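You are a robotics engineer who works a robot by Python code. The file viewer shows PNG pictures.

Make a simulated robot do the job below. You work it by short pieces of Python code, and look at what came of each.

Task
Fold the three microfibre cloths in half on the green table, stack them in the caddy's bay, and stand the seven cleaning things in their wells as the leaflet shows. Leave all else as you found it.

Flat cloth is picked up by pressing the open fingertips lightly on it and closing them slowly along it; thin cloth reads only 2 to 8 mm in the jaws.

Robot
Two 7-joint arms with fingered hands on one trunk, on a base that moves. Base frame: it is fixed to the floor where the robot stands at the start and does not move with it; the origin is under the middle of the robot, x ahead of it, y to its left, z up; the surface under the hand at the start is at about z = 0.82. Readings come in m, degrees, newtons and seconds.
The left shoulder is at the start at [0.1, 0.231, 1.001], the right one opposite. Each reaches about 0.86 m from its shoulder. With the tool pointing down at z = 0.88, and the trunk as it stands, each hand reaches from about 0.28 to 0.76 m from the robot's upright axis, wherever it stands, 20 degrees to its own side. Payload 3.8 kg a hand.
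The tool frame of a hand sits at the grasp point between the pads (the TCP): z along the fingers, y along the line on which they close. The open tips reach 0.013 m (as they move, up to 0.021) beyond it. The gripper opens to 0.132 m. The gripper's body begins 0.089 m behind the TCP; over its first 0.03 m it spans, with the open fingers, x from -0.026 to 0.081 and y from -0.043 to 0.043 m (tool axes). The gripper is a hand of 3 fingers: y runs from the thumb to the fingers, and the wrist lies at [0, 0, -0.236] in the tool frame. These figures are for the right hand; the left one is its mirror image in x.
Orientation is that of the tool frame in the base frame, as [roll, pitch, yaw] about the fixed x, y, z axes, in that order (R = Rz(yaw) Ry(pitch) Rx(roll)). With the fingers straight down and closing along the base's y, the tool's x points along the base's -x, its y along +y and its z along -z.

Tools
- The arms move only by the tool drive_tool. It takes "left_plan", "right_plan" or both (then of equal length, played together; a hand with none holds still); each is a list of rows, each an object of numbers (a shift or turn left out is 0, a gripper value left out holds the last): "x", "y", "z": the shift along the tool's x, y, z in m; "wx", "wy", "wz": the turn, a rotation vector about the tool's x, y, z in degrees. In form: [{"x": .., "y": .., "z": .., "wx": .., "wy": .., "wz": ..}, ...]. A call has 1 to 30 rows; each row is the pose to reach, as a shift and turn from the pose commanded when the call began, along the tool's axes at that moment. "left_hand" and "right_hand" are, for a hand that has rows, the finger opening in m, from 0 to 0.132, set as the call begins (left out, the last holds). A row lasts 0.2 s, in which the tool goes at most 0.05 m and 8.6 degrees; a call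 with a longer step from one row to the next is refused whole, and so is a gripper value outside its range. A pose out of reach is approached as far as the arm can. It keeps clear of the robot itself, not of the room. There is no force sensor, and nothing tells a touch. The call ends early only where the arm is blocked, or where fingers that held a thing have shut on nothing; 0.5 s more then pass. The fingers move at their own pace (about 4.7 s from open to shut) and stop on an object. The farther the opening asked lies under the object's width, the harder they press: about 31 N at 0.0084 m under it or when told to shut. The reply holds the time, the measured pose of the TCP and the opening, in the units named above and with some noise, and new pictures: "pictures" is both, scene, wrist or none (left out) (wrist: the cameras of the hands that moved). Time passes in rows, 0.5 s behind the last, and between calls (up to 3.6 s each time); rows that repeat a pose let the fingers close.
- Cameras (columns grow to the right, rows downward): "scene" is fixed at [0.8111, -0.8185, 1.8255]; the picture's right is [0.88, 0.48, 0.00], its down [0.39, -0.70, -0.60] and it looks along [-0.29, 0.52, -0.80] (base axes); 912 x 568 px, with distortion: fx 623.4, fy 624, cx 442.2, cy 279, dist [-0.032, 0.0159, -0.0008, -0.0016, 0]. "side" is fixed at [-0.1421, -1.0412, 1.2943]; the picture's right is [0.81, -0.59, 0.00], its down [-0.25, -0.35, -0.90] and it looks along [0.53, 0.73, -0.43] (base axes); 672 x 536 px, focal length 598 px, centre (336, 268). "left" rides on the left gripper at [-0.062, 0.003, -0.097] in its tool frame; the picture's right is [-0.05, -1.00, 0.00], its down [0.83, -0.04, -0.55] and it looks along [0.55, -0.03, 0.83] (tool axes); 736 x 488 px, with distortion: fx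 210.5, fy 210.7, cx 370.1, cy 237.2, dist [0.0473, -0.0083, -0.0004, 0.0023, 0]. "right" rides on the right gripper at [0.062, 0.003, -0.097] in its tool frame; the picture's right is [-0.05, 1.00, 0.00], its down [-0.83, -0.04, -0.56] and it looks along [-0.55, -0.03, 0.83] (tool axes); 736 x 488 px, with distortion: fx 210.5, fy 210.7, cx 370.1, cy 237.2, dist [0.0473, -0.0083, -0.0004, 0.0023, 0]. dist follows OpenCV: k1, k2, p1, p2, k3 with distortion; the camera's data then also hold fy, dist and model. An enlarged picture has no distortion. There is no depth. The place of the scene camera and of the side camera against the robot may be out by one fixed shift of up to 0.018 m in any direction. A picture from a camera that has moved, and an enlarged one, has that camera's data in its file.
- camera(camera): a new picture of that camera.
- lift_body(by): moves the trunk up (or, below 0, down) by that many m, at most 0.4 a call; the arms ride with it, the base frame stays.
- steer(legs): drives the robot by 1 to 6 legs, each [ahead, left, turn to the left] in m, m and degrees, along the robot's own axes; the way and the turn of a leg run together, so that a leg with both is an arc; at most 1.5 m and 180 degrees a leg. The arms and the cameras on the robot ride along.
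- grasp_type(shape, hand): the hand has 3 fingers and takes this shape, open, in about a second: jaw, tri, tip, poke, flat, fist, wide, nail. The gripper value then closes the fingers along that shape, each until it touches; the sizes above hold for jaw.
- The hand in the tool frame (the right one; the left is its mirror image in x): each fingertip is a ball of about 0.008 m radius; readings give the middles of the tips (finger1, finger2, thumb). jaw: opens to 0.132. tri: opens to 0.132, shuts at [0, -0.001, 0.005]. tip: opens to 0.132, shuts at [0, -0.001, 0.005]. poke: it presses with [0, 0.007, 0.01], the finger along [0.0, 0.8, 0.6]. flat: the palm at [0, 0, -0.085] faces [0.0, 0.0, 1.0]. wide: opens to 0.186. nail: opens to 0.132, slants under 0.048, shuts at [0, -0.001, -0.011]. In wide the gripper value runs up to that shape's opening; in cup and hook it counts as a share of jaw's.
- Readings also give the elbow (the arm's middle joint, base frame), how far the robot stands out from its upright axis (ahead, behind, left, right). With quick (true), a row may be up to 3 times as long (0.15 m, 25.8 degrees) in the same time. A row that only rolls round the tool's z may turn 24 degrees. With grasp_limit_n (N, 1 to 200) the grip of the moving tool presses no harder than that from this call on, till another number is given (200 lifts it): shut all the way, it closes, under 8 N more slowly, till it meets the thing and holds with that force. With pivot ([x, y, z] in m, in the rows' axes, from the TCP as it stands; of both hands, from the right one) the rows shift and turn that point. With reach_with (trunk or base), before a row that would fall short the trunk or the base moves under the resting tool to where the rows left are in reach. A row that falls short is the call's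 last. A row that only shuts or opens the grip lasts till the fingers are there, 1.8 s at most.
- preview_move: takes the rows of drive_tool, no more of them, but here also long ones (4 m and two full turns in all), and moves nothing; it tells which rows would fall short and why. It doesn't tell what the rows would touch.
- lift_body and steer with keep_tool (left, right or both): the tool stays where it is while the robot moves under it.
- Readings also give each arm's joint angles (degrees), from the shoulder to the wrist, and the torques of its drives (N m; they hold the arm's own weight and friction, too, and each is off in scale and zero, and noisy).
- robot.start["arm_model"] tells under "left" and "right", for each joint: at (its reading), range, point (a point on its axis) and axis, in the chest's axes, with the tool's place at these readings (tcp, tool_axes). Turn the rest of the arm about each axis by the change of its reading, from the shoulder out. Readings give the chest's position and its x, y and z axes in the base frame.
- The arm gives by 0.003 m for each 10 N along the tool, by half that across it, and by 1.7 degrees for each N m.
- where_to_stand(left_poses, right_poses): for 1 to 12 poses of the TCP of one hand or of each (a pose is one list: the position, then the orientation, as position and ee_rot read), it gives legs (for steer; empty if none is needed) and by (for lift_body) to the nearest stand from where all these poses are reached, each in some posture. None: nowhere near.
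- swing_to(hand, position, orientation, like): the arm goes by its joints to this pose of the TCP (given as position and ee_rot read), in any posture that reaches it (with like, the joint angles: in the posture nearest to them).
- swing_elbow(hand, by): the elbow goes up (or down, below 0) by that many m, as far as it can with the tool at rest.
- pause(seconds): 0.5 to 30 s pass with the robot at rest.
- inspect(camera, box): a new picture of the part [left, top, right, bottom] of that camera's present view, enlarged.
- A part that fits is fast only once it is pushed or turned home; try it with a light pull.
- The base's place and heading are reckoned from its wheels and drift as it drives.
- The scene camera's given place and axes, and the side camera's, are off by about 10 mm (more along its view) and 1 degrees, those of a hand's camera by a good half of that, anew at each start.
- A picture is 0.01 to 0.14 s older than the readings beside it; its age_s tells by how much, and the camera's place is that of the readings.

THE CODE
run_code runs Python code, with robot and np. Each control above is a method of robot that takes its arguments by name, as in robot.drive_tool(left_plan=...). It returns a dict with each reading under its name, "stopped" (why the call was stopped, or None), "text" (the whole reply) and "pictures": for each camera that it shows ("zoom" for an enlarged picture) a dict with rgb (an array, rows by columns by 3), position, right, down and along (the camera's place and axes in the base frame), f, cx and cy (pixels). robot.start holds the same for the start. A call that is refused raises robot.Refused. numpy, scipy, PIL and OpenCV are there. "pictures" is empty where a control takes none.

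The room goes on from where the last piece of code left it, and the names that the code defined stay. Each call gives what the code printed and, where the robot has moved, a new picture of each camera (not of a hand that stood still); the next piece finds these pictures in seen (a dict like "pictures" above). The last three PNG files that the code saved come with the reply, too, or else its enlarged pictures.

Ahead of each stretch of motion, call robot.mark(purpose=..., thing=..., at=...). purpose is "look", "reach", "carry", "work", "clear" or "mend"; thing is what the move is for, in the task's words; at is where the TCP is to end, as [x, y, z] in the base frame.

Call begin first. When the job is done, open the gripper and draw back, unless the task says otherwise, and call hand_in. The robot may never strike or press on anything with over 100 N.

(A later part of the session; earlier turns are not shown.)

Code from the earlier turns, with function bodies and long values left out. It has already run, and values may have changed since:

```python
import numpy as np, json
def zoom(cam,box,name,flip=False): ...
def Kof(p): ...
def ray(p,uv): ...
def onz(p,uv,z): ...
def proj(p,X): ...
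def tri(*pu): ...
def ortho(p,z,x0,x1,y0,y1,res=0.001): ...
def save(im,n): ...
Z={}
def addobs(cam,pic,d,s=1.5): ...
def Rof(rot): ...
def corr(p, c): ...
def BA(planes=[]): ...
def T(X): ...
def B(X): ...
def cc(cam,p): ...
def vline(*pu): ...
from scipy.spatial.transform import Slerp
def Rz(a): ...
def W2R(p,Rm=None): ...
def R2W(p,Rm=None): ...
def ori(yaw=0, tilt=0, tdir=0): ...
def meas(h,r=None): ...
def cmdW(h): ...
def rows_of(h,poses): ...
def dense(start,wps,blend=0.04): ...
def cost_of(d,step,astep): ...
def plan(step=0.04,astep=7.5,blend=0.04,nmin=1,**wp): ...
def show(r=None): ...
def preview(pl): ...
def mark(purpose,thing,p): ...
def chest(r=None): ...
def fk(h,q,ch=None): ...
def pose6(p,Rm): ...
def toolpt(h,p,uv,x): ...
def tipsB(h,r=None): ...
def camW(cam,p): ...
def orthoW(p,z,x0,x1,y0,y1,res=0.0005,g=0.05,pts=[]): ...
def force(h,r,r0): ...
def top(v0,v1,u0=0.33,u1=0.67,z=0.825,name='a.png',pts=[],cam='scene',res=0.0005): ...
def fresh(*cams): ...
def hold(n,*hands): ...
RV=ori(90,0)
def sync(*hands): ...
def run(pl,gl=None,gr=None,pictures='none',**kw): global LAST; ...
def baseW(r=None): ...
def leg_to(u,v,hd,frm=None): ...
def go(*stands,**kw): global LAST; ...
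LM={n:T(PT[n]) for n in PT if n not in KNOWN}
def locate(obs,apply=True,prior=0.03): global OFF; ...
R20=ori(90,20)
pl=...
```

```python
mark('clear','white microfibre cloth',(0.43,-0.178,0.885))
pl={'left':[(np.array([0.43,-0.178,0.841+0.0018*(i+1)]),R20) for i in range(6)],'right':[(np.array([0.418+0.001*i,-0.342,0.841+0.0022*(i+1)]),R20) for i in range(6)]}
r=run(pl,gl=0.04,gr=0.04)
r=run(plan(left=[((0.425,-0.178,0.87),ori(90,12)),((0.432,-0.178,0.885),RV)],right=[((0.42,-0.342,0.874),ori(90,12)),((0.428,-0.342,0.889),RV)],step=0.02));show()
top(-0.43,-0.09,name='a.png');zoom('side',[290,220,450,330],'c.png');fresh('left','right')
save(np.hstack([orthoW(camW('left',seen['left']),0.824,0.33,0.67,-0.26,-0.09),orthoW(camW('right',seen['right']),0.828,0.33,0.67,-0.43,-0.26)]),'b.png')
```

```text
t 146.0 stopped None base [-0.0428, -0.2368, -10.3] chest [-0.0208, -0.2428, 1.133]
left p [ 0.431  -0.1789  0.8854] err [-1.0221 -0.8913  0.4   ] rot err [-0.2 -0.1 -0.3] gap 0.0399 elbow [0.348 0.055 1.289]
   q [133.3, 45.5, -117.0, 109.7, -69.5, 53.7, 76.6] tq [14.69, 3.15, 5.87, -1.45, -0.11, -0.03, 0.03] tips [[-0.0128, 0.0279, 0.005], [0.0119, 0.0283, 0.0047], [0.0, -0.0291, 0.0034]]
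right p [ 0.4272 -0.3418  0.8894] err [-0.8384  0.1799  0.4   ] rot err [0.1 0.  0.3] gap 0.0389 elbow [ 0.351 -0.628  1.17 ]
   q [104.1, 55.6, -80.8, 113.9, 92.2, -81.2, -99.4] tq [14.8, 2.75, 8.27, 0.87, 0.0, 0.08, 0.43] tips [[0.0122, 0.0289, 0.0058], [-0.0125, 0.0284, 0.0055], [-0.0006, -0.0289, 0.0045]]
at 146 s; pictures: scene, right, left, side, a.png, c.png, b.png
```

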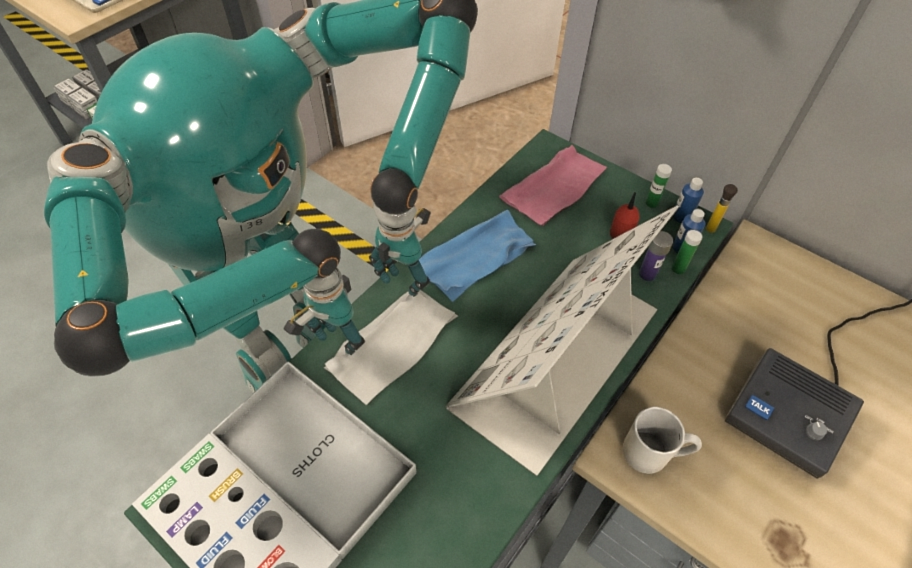

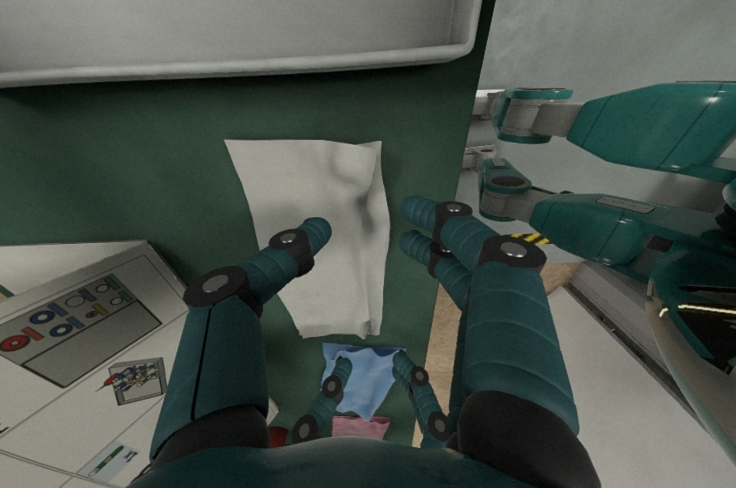

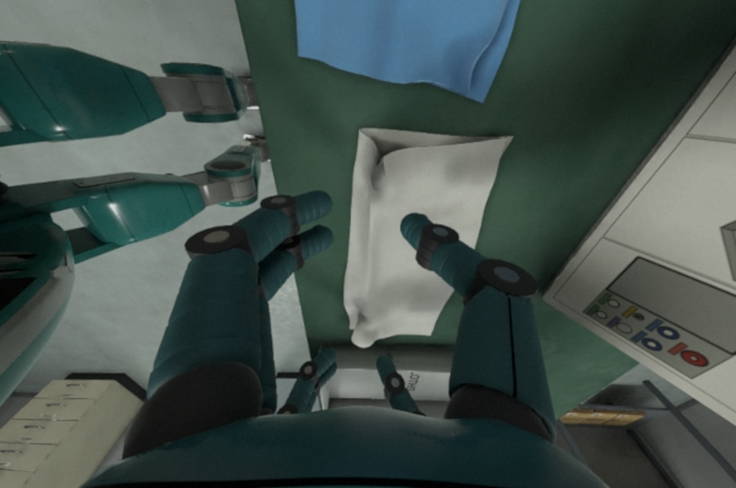

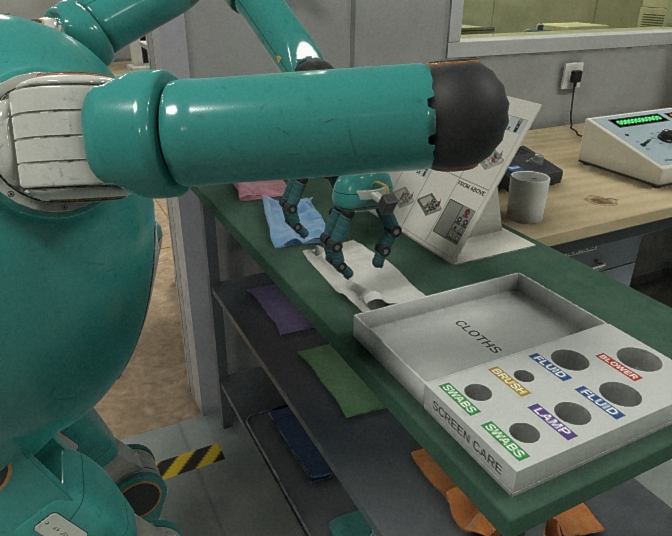

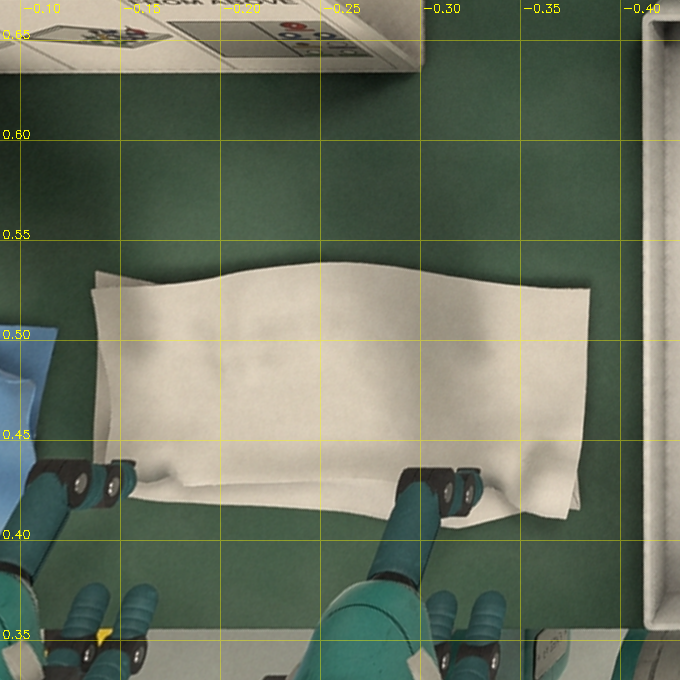

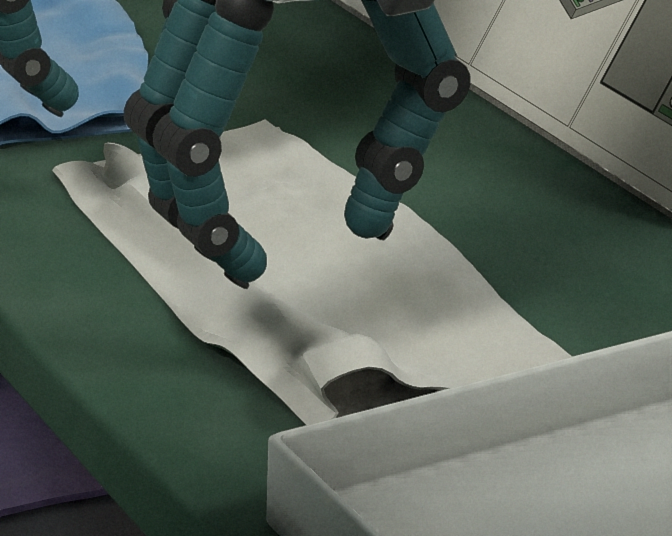

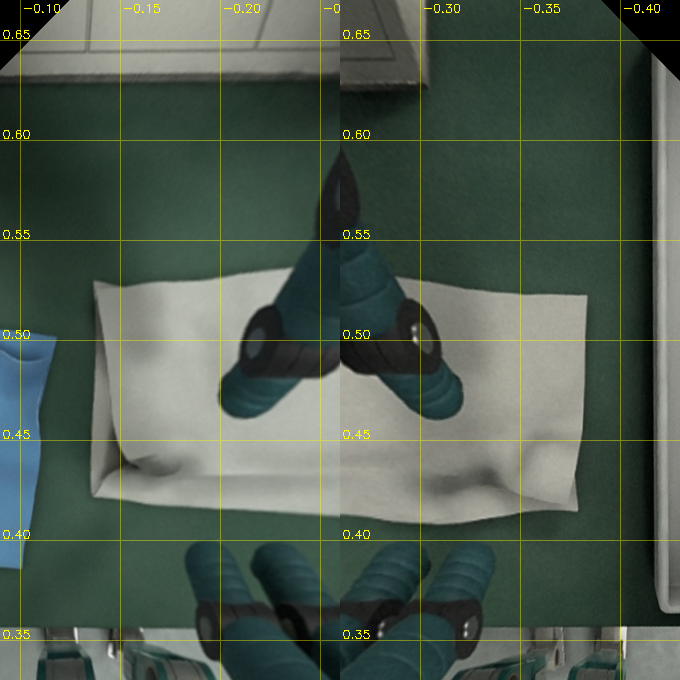

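```python
def crease_pinch(thing,L,Rr,zl=0.8312,zr=0.8358,g=0.03,yl=90,yr=90):
    # L,Rr: thumb spots (u,v)
    off=g/2+0.0085;Rl=ori(yl);Rq=ori(yr);dl=Rz(yl-90)@[1,0,0];dr=Rz(yr-90)@[1,0,0]
    pL=np.array([*L,zl])-off*dl;pR=np.array([*Rr,zr])-off*dr
    mark('reach',thing,pL)
    r=run(plan(left=[(pL+[0,0,0.03],Rl),(pL+[0,0,0.010],Rl)],right=[(pR+[0,0,0.03],Rq),(pR+[0,0,0.010],Rq)],step=0.025,blend=0.015),gl=g,gr=g)
    r=run(plan(left=[(pL,Rl)],right=[(pR,Rq)],step=0.005));show()
    zl=meas('left')[0][2];zr=meas('right')[0][2]
    el=zl-pL[2];er=zr-pR[2]
    pL[2]=zl-(0.0012 if el>0.0007 else 0.002);pR[2]=zr-(0.0012 if er>0.0007 else 0.002)
    mark('work',thing,pL)
    sh=[min(g/2,0.0027*(i+1)) for i in range(8)]
    r=run({'left':[(pL+s*dl,Rl) for s in sh],'right':[(pR+s*dr,Rq) for s in sh]},gl=0,gr=0,grasp_limit_n=15);show()
crease_pinch('white microfibre cloth',(0.449,-0.178),(0.446,-0.342))
zoom('side',[290,220,450,330],'c.png');zoom('right',[250,130,500,330],'a.png');zoom('left',[250,110,500,330],'b.png');
```

```text
t 148.1 stopped None base [-0.0428, -0.2368, -10.3] chest [-0.0211, -0.2428, 1.1329]
left p [ 0.4256 -0.1785  0.8327] err [ 0.1301 -0.5291  1.5   ] rot err [-0.2 -0.3  0.2] gap 0.031 elbow [0.362 0.043 1.261]
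   q [128.6, 41.8, -120.0, 109.4, -76.1, 48.3, 81.7] tq [13.11, 2.82, 4.89, -0.78, 0.01, -0.13, 0.01] tips [[-0.0123, 0.0229, 0.0052], [0.0113, 0.023, 0.0054], [-0.0004, -0.0244, 0.0039]]
right p [ 0.4219 -0.3424  0.8365] err [-0.6258 -0.3613  0.7   ] rot err [ 0.1 -0.1  0.2] gap 0.0297 elbow [ 0.354 -0.625  1.143]
   q [99.8, 53.6, -84.8, 113.8, 85.7, -76.6, -97.8] tq [14.3, 2.88, 7.85, 0.98, 0.1, 0.09, 0.49] tips [[0.0125, 0.0229, 0.0056], [-0.0115, 0.0219, 0.0055], [0.0003, -0.0241, 0.0042]]
t 150.1 stopped None base [-0.0428, -0.2368, -10.3] chest [-0.0213, -0.2428, 1.1328]
left p [ 0.4391 -0.1789  0.8338] err [-1.4006 -0.858   2.3   ] rot err [-0.2 -0.   0.1] gap 0.0 elbow [0.364 0.044 1.255]
   q [127.5, 41.8, -119.0, 106.2, -74.3, 49.7, 78.1] tq [13.44, 3.68, 3.83, -1.9, -0.59, -0.17, 0.0] tips [[-0.0126, 0.0126, 0.005], [0.0123, 0.0107, 0.0062], [0.0001, -0.0053, 0.0039]]
right p [ 0.4359 -0.3422  0.8368] err [-1.6365 -0.1907  1.5   ] rot err [ 0.1 -0.1  0.3] gap 0.0 elbow [ 0.355 -0.622  1.142]
   q [99.9, 53.0, -84.4, 110.6, 86.5, -76.8, -100.5] tq [14.29, 2.91, 7.83, 0.73, -0.06, 0.11, 0.45] tips [[0.0131, 0.0055, 0.0056], [-0.0124, 0.0061, 0.006], [0.0002, -0.0085, 0.0043]]
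at 151 s; pictures: scene, right, left, side, c.png, a.png, b.png
```

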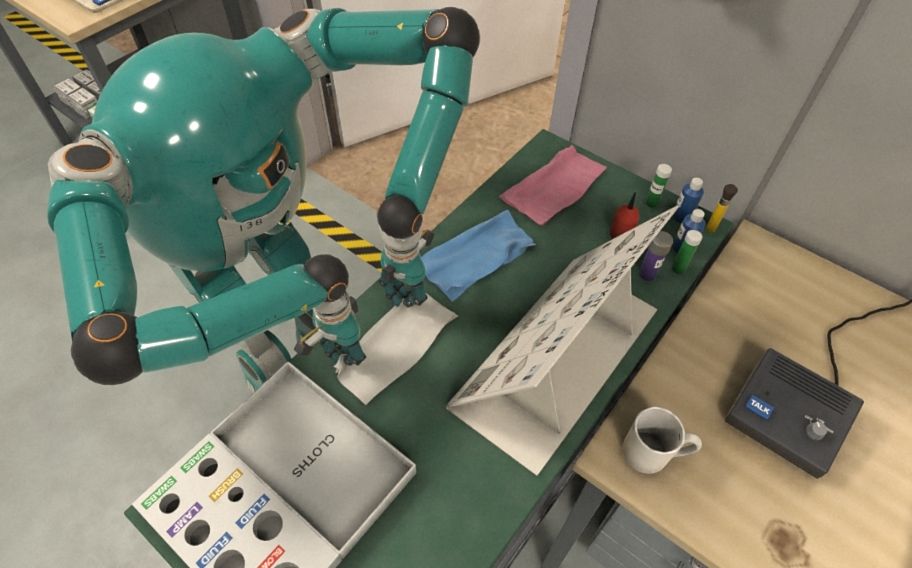

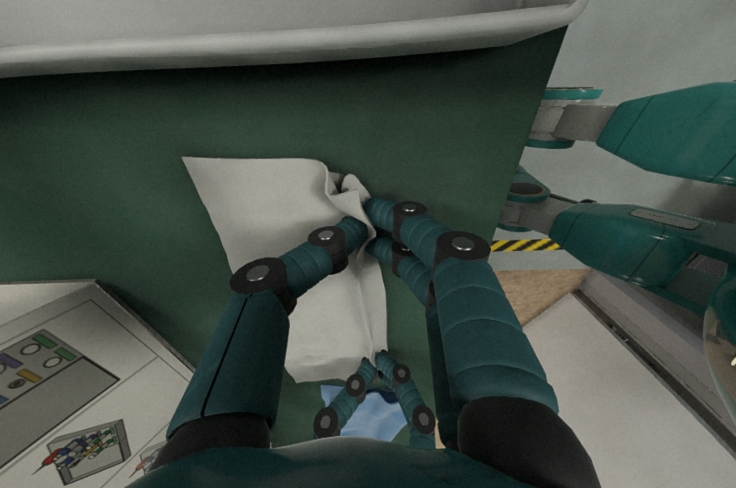

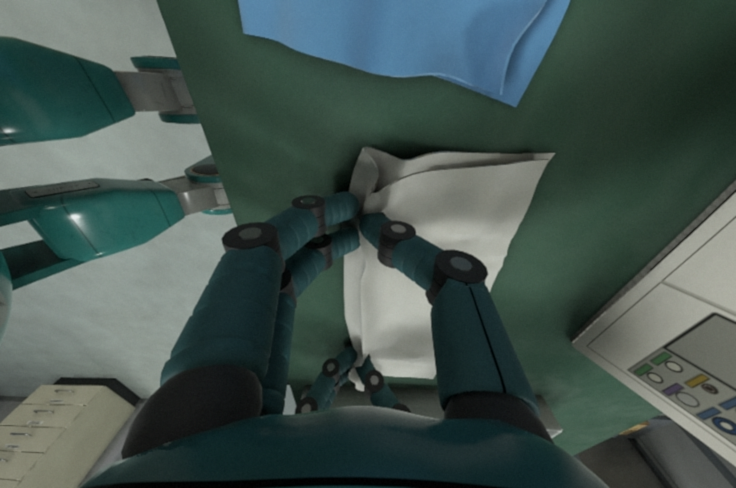

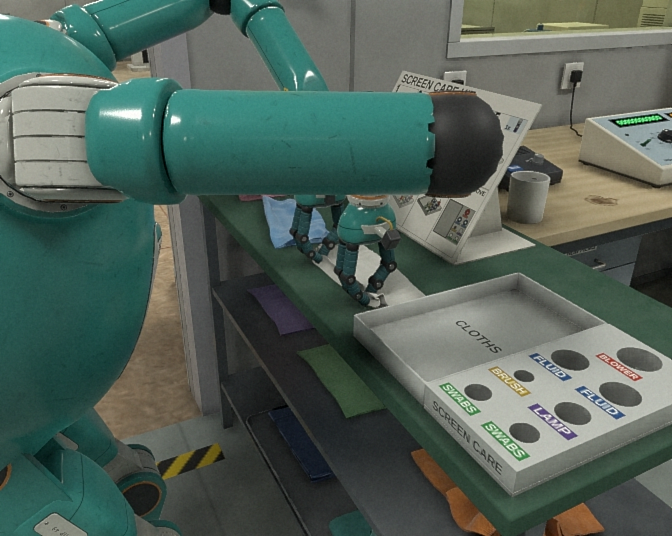

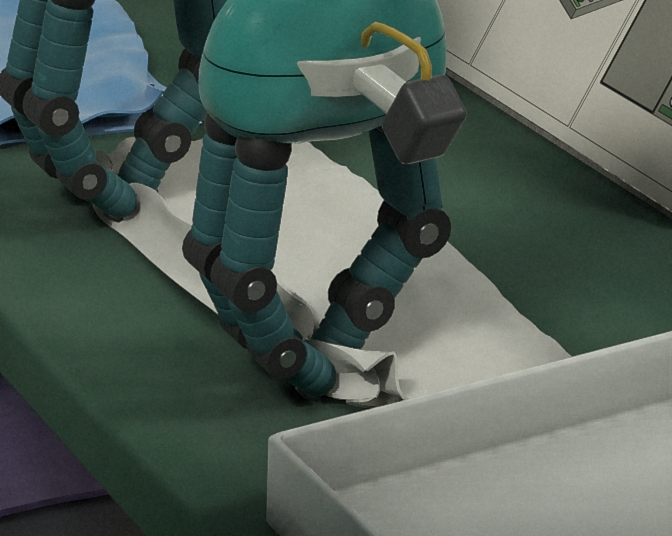

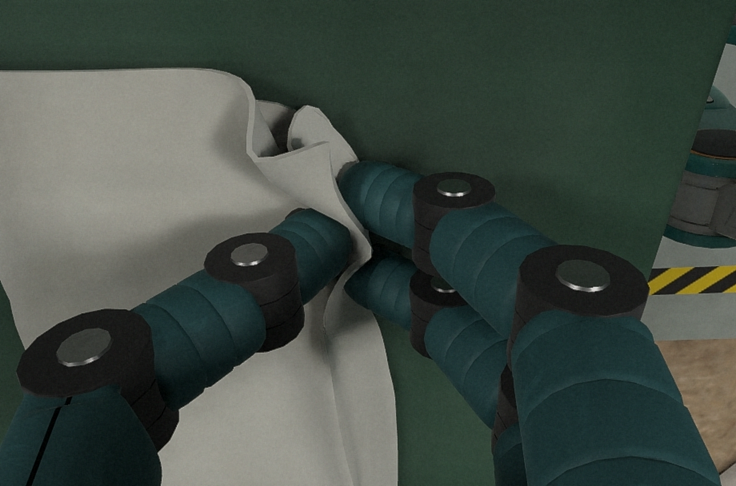

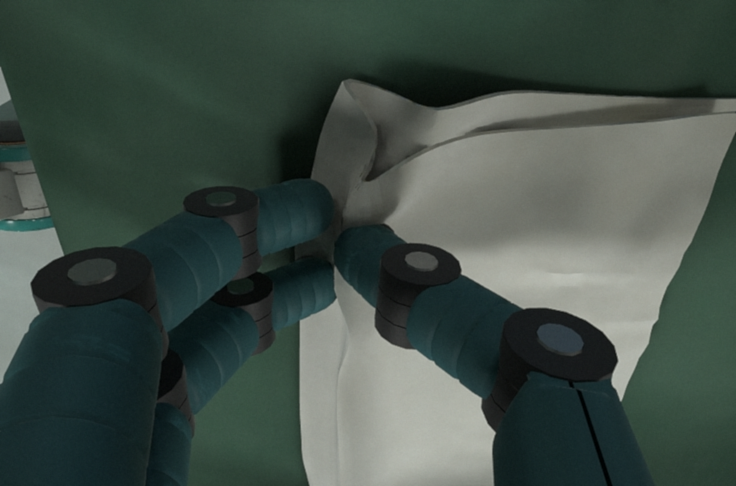

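```python
mark('carry','white microfibre cloth',(0.605,-0.49,0.845))
r=run(plan(left=[((0.445,-0.178,0.87),RV),((0.49,-0.18,0.95),RV),((0.49,-0.185,1.0),RV)],right=[((0.442,-0.342,0.874),RV),((0.487,-0.344,0.954),RV),((0.487,-0.349,1.004),RV)],step=0.02));show()
zoom('side',[270,130,480,310],'c.png');zoom('scene',[310,230,520,420],'b.png');
```

```text
t 153.3 stopped None base [-0.0428, -0.2368, -10.3] chest [-0.0212, -0.2431, 1.1338]
left p [ 0.4895 -0.1856  1.    ] err [-0.5252 -0.5763 -0.    ] rot err [-0.1 -0.1 -0.1] gap 0.0 elbow [0.332 0.057 1.316]
   q [137.8, 47.2, -108.7, 93.3, -57.5, 71.2, 62.0] tq [15.87, 4.39, 6.12, -2.42, -0.13, 0.17, 0.06] tips [[-0.0123, 0.0121, 0.0051], [0.0119, 0.0103, 0.0045], [0.0001, -0.0053, 0.0039]]
right p [ 0.486  -0.3489  1.004 ] err [-0.9581  0.0557 -0.    ] rot err [0.2 0.1 0.3] gap 0.0 elbow [ 0.349 -0.614  1.221]
   q [113.7, 55.7, -75.0, 98.2, 103.5, -92.3, -112.2] tq [17.0, 4.24, 8.7, -0.48, 0.06, -0.17, 0.48] tips [[0.0131, 0.0055, 0.0056], [-0.0124, 0.0061, 0.006], [0.0002, -0.0081, 0.0038]]
at 154 s; pictures: scene, right, left, side, c.png, b.png
```

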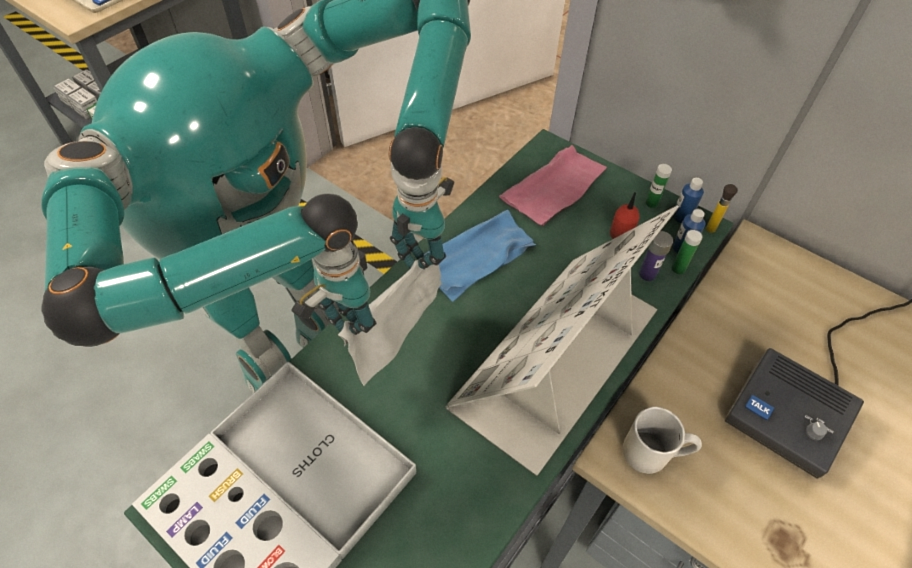

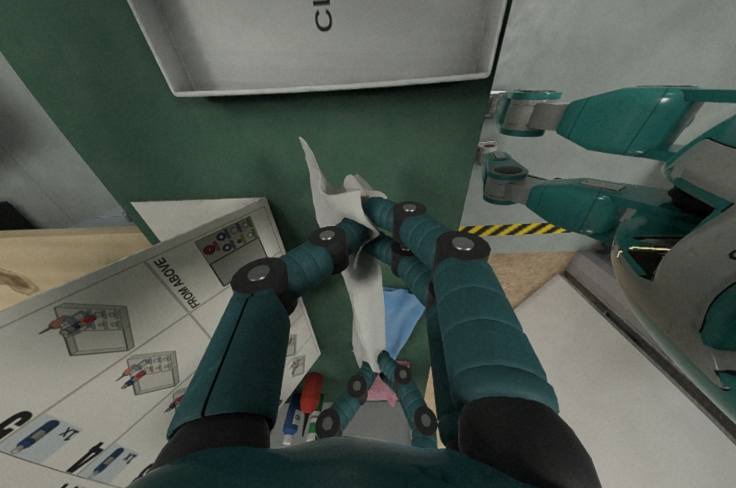

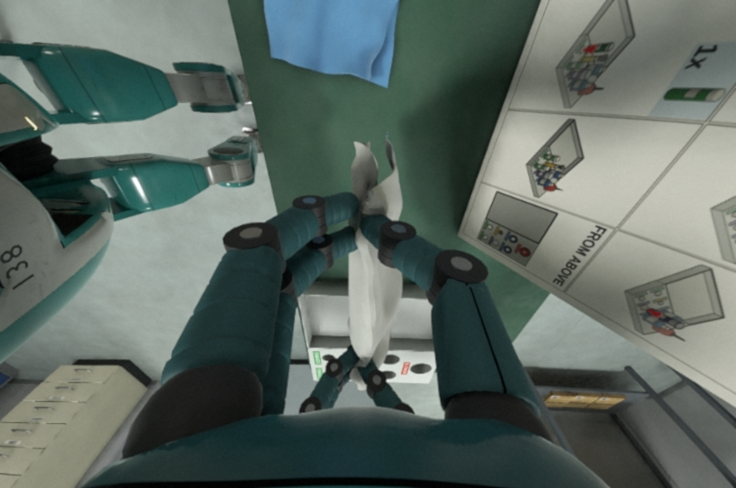

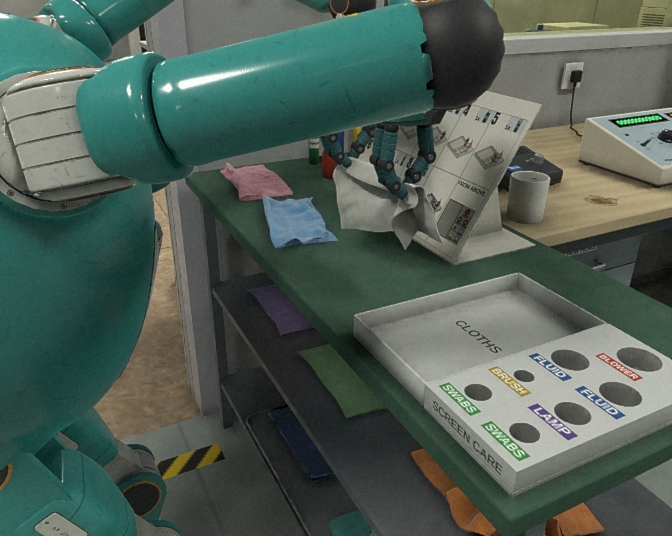

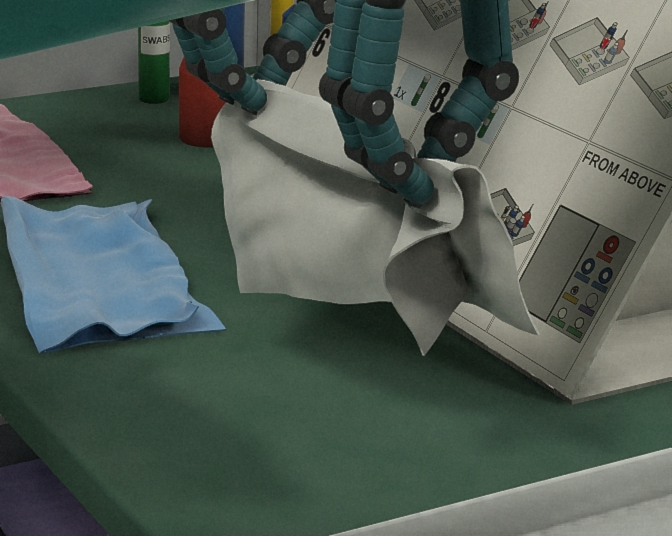

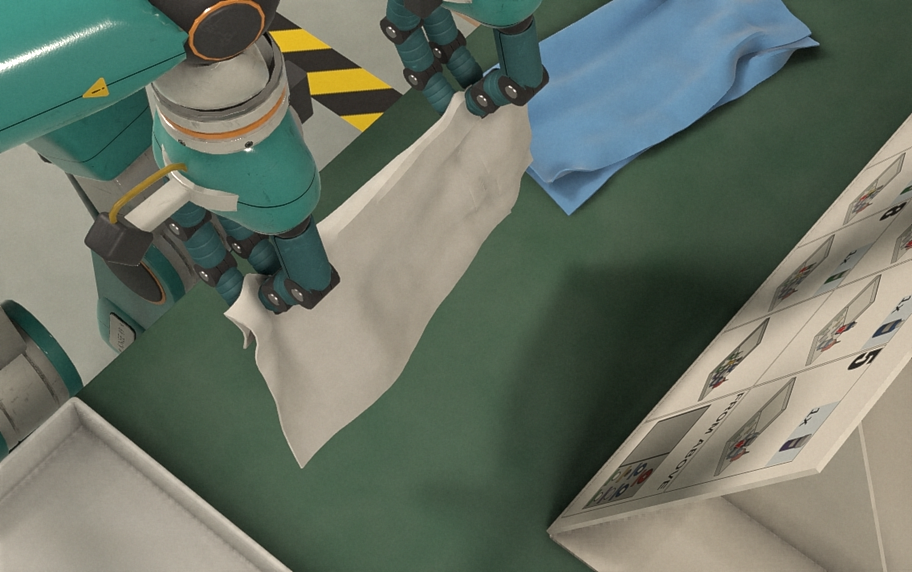

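```python
r=go((0.01,-0.40,-32));show()
s5=camW('scene',Z['sc5']);s3=camW('side',Z['sd3'])
print('div near',tri((s5,(309,214)),(s3,(195,236))),'div far',tri((s5,(640,533)),(s3,(546,123))))
print('floor NL',onz(s5,(516,52),0.826),'floor FL',onz(s3,(372,57),0.826),'C',tri((s5,(618,232)),(s3,(262,123))))
```

```text
legs [[0.058, -0.1495, -31.86]] stopped None base [  0.0108  -0.4027 -31.7388]
t 157.1 stopped None base [-0.0564, -0.3973, -41.9] chest [-0.0391, -0.4094, 1.1334]
left p [ 0.4612 -0.611   1.0001] err [0. 0. 0.] rot err [0. 0. 0.] gap 0.0 elbow [ 0.456 -0.323  1.316]
   q [137.8, 47.2, -108.8, 93.3, -57.5, 71.2, 62.0] tq [14.98, 4.06, 6.07, -2.23, -0.01, 0.01, -0.02] tips [[-0.0123, 0.0121, 0.0051], [0.0119, 0.0103, 0.0045], [0.0001, -0.0053, 0.0039]]
right p [ 0.3714 -0.7477  1.004 ] err [0. 0. 0.] rot err [0. 0. 0.] gap 0.0 elbow [ 0.114 -0.901  1.221]
   q [113.7, 55.7, -75.0, 98.2, 103.5, -92.3, -112.2] tq [16.48, 3.28, 8.48, -0.89, -0.03, -0.2, 0.46] tips [[0.0131, 0.0055, 0.0056], [-0.0124, 0.0061, 0.006], [0.0002, -0.0081, 0.0038]]
div near (array([ 0.3764, -0.5898,  0.856 ]), [0.0007, 0.0007]) div far (array([ 0.6726, -0.5907,  0.8551]), [0.0011, 0.0011])
floor NL [ 0.3749 -0.4197  0.826 ] floor FL [ 0.6721 -0.4212  0.826 ] C (array([ 0.5244, -0.4676,  0.8268]), [0.0005, 0.0005])
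at 157 s; pictures: scene, right, left, side
```

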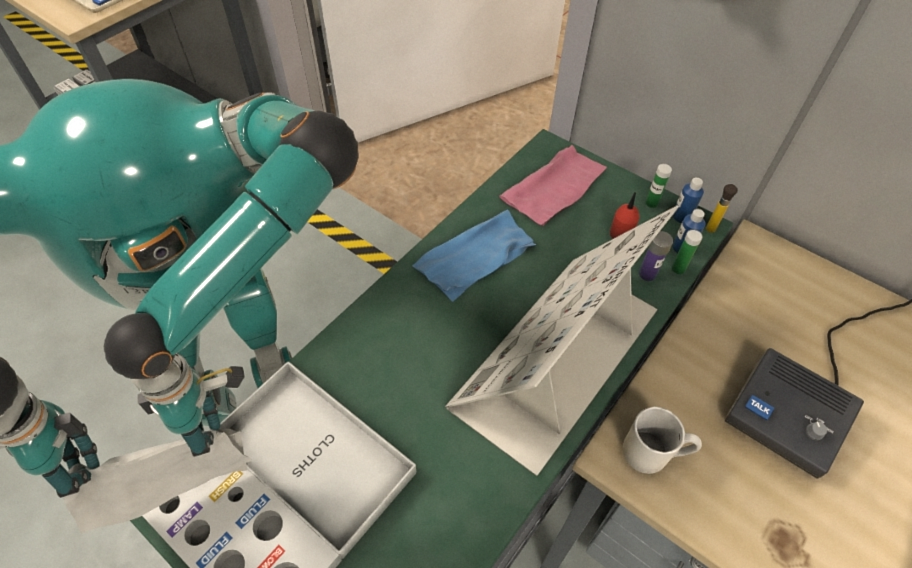

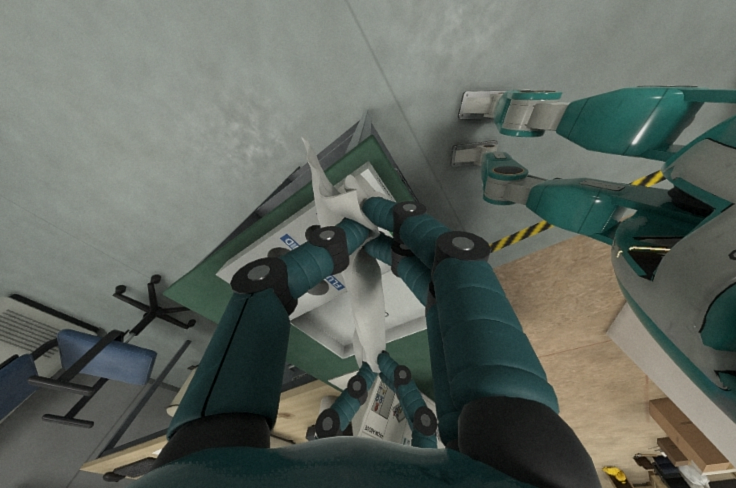

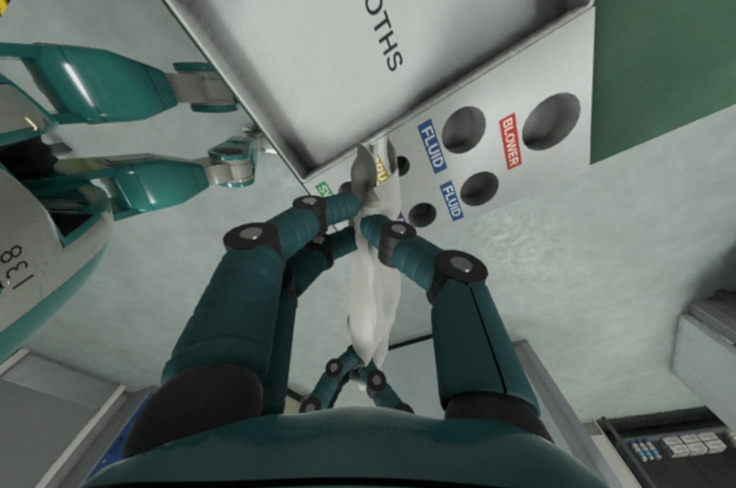

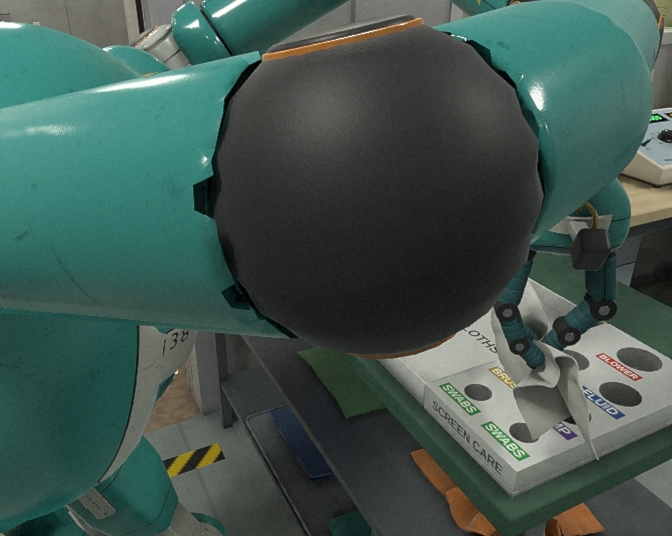

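```python
zh=LM['hL'][2]
LM['hFo']=onz(s3,(572,260),zh);LM['hBl']=onz(s3,(609,193),zh);LM['dN']=np.array([0.3764,-0.5898,0.856]);LM['dF']=np.array([0.6726,-0.5907,0.8555])
for n in('hSi','hSo','hB','hL','hFi','hFo','hBl','cNL','cFL','cNR'): print(n,LM[n])
locate([('left',seen['left'],dict(hFi=(463.5,129),hFo=(479.5,188),hBl=(551,122),hL=(422,214),dN=(304,180))),('right',seen['right'],dict(cFL=(343,358),cNR=(368,163)))])
def pair_plan(wps,step=0.03,astep=7,blend=0.03,nmin=1):
    # wps: poses of the pair's middle; both hands keep their present offsets in the left hand's frame
    (pl_,Rl),(pr_,Rr)=cmdW('left'),cmdW('right');c=(pl_+pr_)/2;c[2]=pl_[2];dz=pr_[2]-pl_[2]
    ol=Rl.T@(pl_-c);orr=Rl.T@(pr_-[0,0,dz]-c);Rrel=Rl.T@Rr
    d=dense((c,Rl),wps,blend);cs=cost_of(d,step,astep);tot=cs.sum();N=max(int(np.ceil(tot))+2,nmin)
    w=np.ones(N)
    if N>=5: w[0]=w[-1]=0.3;w[1]=w[-2]=0.7
    s=np.cumsum(w)/w.sum();cc_=np.concatenate([[0],np.cumsum(cs)]);cc_/=cc_[-1];sl=Slerp(cc_,d[1]);out={'left':[],'right':[]}
    for x in s:
        p=np.array([np.interp(x,cc_,d[0][:,k]) for k in range(3)]);Rm=sl(min(x,1.0)).as_matrix()
        out['left'].append((p+Rm@ol,Rm));out['right'].append((p+Rm@orr+[0,0,dz],Rm@Rrel))
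    return out
R0=ori(0)
pl=pair_plan([((0.524,-0.555,0.99),R0)])
test=pair_plan([((0.524,-0.555,0.99),R0),((0.524,-0.565,0.94),R0),((0.524,-0.485,0.845),ori(0,20,-90))])
print(preview(test)['text'][:400])
```

```text
hSi [ 0.4176 -0.632   0.8559]
hSo [ 0.4176 -0.706   0.856 ]
hB [ 0.4856 -0.6316  0.856 ]
hL [ 0.4858 -0.7058  0.8559]
hFi [ 0.5594 -0.6317  0.856 ]
hFo [ 0.5602 -0.705   0.8559]
hBl [ 0.6379 -0.668   0.8559]
cNL [ 0.3739 -0.4205  0.8542]
cFL [ 0.6705 -0.4195  0.8552]
cNR [ 0.3741 -0.7432  0.8558]
corr mm,deg [-0.8368  3.6159  0.017 ] OFF [ 0.0047 -0.0026 -0.4442] res [0.6 0.3 0.3 0.6 1.1 0.7 1.9]
every row is in reach
left fingertips at the last pose, as now bent (base frame): [[0.528, -0.581, 0.837], [0.504, -0.579, 0.838], [0.514, -0.594, 0.844]]
right fingertips at the last pose, as now bent (base frame): [[0.343, -0.551, 0.841], [0.367, -0.555, 0.841], [0.353, -0.565, 0.847]]
at 158 s; pictures: scene, side
```

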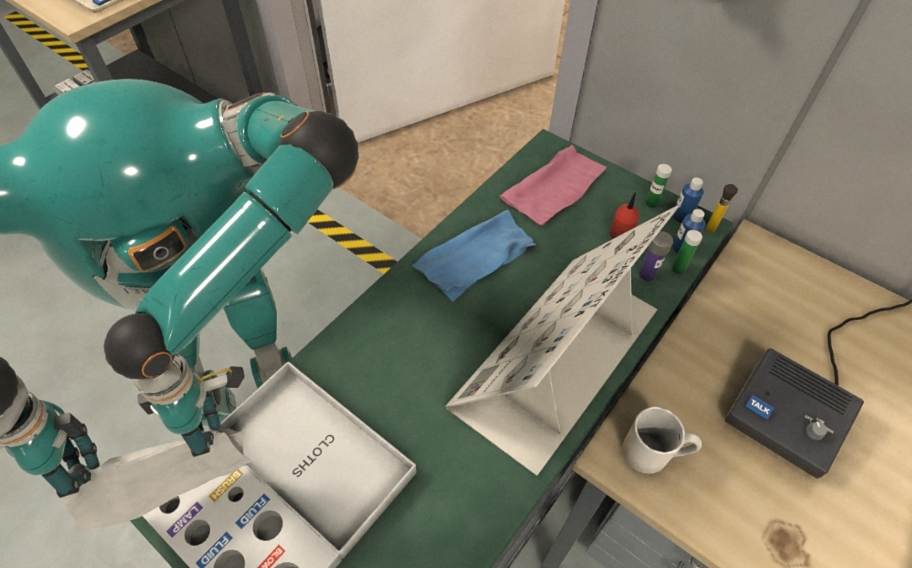

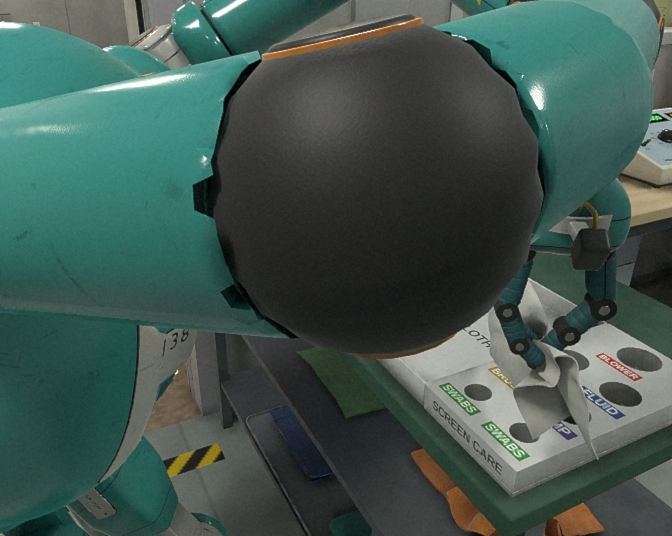

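```python
r=run(pair_plan([((0.523,-0.60,0.985),R0)],step=0.03,astep=6));show()
zoom('scene',[130,330,440,568],'a.png');zoom('side',[380,200,672,440],'b.png');
```

```text
t 160.9 stopped None base [-0.0566, -0.3977, -42.0] chest [-0.0402, -0.4103, 1.1344]
left p [ 0.6036 -0.6025  0.9852] err [-1.1307 -0.8565  0.0631] rot err [ 0.4 -0.1 -0.1] gap 0.0 elbow [ 0.483 -0.331  1.246]
   q [123.1, 45.1, -100.2, 63.1, -64.6, 83.1, -18.8] tq [18.36, 4.87, 5.5, -1.47, -0.12, -0.06, 0.06] tips [[-0.0114, 0.0111, 0.0049], [0.013, 0.0092, 0.0053], [0.0001, -0.0053, 0.0039]]
right p [ 0.4408 -0.5992  0.9892] err [-0.4448 -0.9055  0.4369] rot err [ 0.   0.1 -0.2] gap 0.0 elbow [ 0.212 -0.794  1.225]
   q [120.6, 30.5, -79.5, 82.6, 104.2, -88.5, -44.6] tq [17.21, 4.43, 9.21, -0.67, 0.0, 0.07, 0.29] tips [[0.0131, 0.0055, 0.0056], [-0.0124, 0.0061, 0.006], [0.0002, -0.0081, 0.0038]]
at 161 s; pictures: scene, right, left, side, a.png, b.png
```

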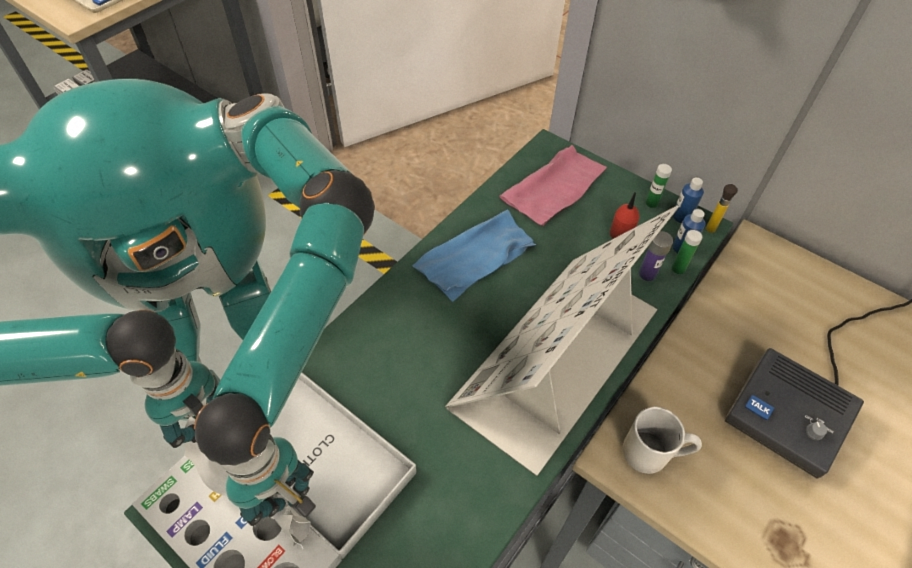

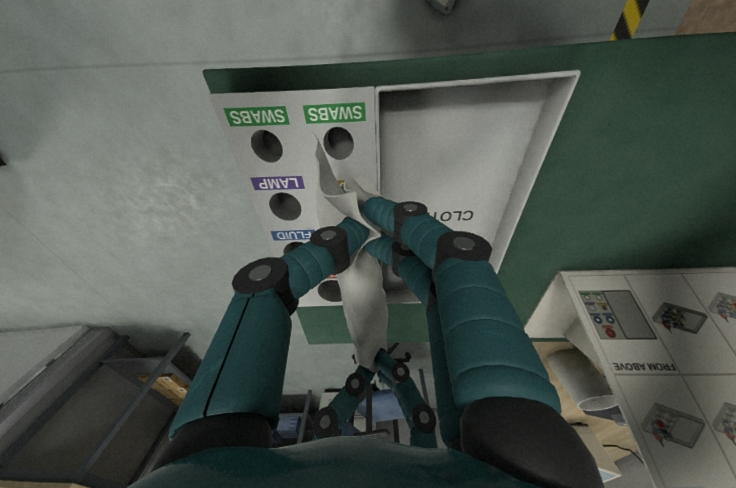

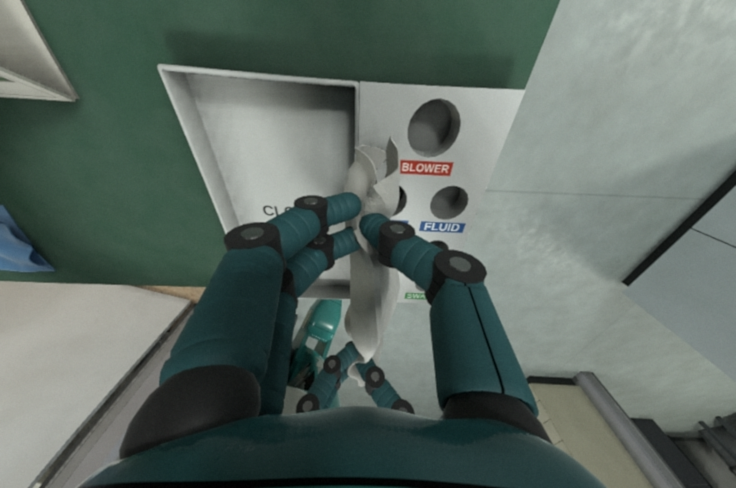

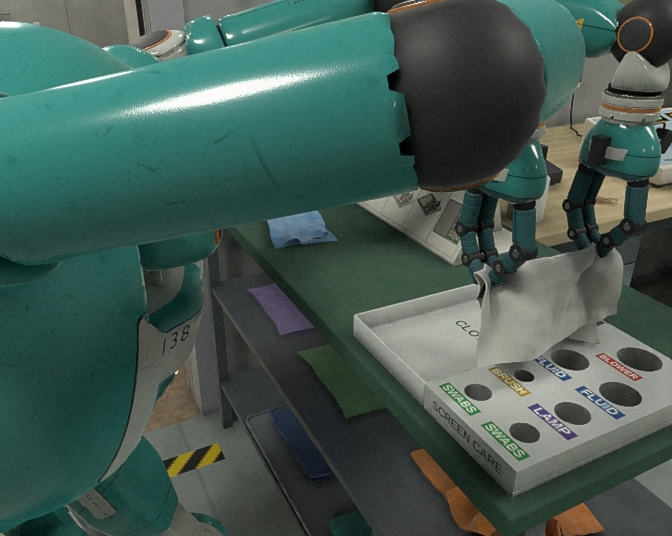

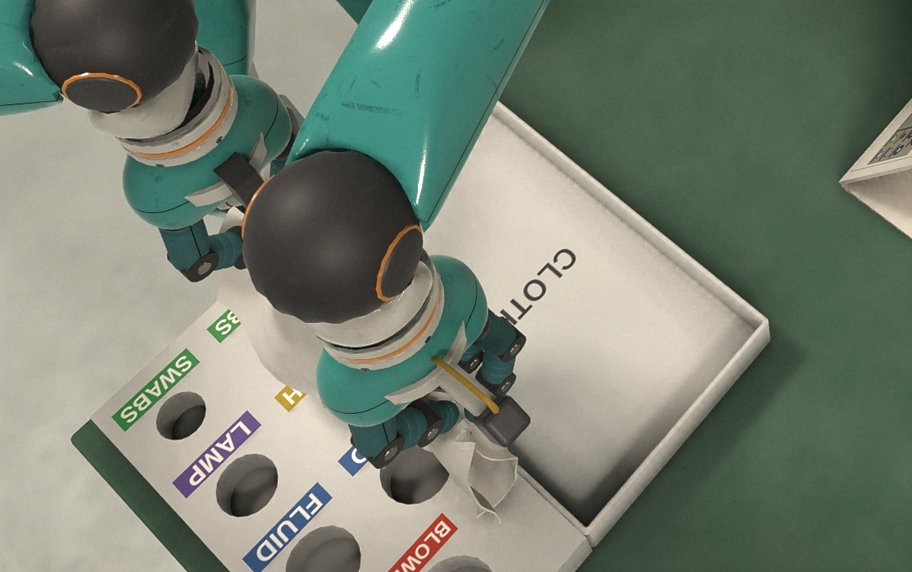

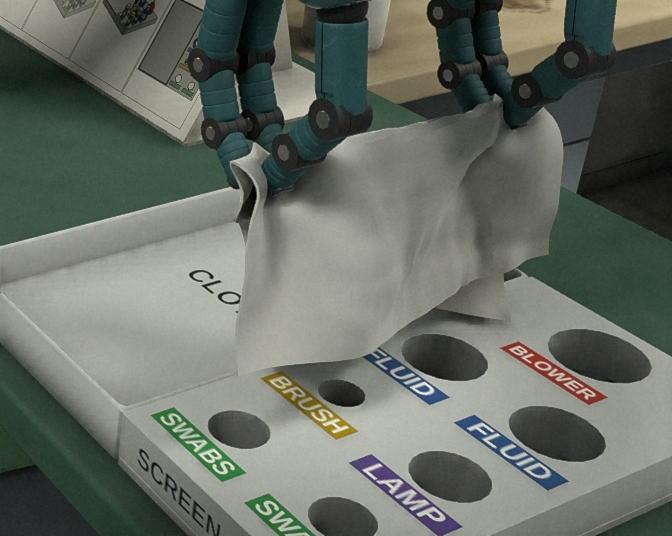

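```python
Rb=ori(0,12,-90)
r=run(pair_plan([((0.523,-0.595,0.965),R0),((0.523,-0.572,0.936),ori(0,3,-90)),((0.523,-0.505,0.868),ori(0,10,-90)),((0.523,-0.474,0.847),Rb)],step=0.016,blend=0.02));show()
zoom('scene',[180,330,440,568],'a.png');zoom('side',[340,230,640,420],'b.png');
```

```text
t 164.2 stopped None base [-0.0565, -0.3977, -42.0] chest [-0.0402, -0.4104, 1.1342]
left p [ 0.604  -0.4762  0.8476] err [-0.7765 -0.5555  0.2546] rot err [ 0.2 -0.  -0.2] gap 0.0 elbow [ 0.504 -0.175  1.203]
   q [108.8, 71.3, -104.7, 95.3, -74.7, 53.0, -17.8] tq [14.51, 4.37, 6.76, -1.15, -0.02, -0.12, -0.03] tips [[-0.0114, 0.0111, 0.0049], [0.013, 0.0092, 0.0053], [0.0001, -0.0053, 0.0039]]
right p [ 0.4407 -0.474   0.8506] err [-0.5051 -1.6219  0.3192] rot err [0.3 0.1 0. ] gap 0.0 elbow [ 0.265 -0.656  1.159]
   q [118.2, 2.1, -90.6, 69.7, 93.8, -83.9, -30.9] tq [16.44, 5.29, 8.05, 0.15, 0.1, -0.19, 0.44] tips [[0.0131, 0.0055, 0.0056], [-0.0124, 0.0061, 0.006], [0.0002, -0.0081, 0.0038]]
at 164 s; pictures: scene, right, left, side, a.png, b.png
```

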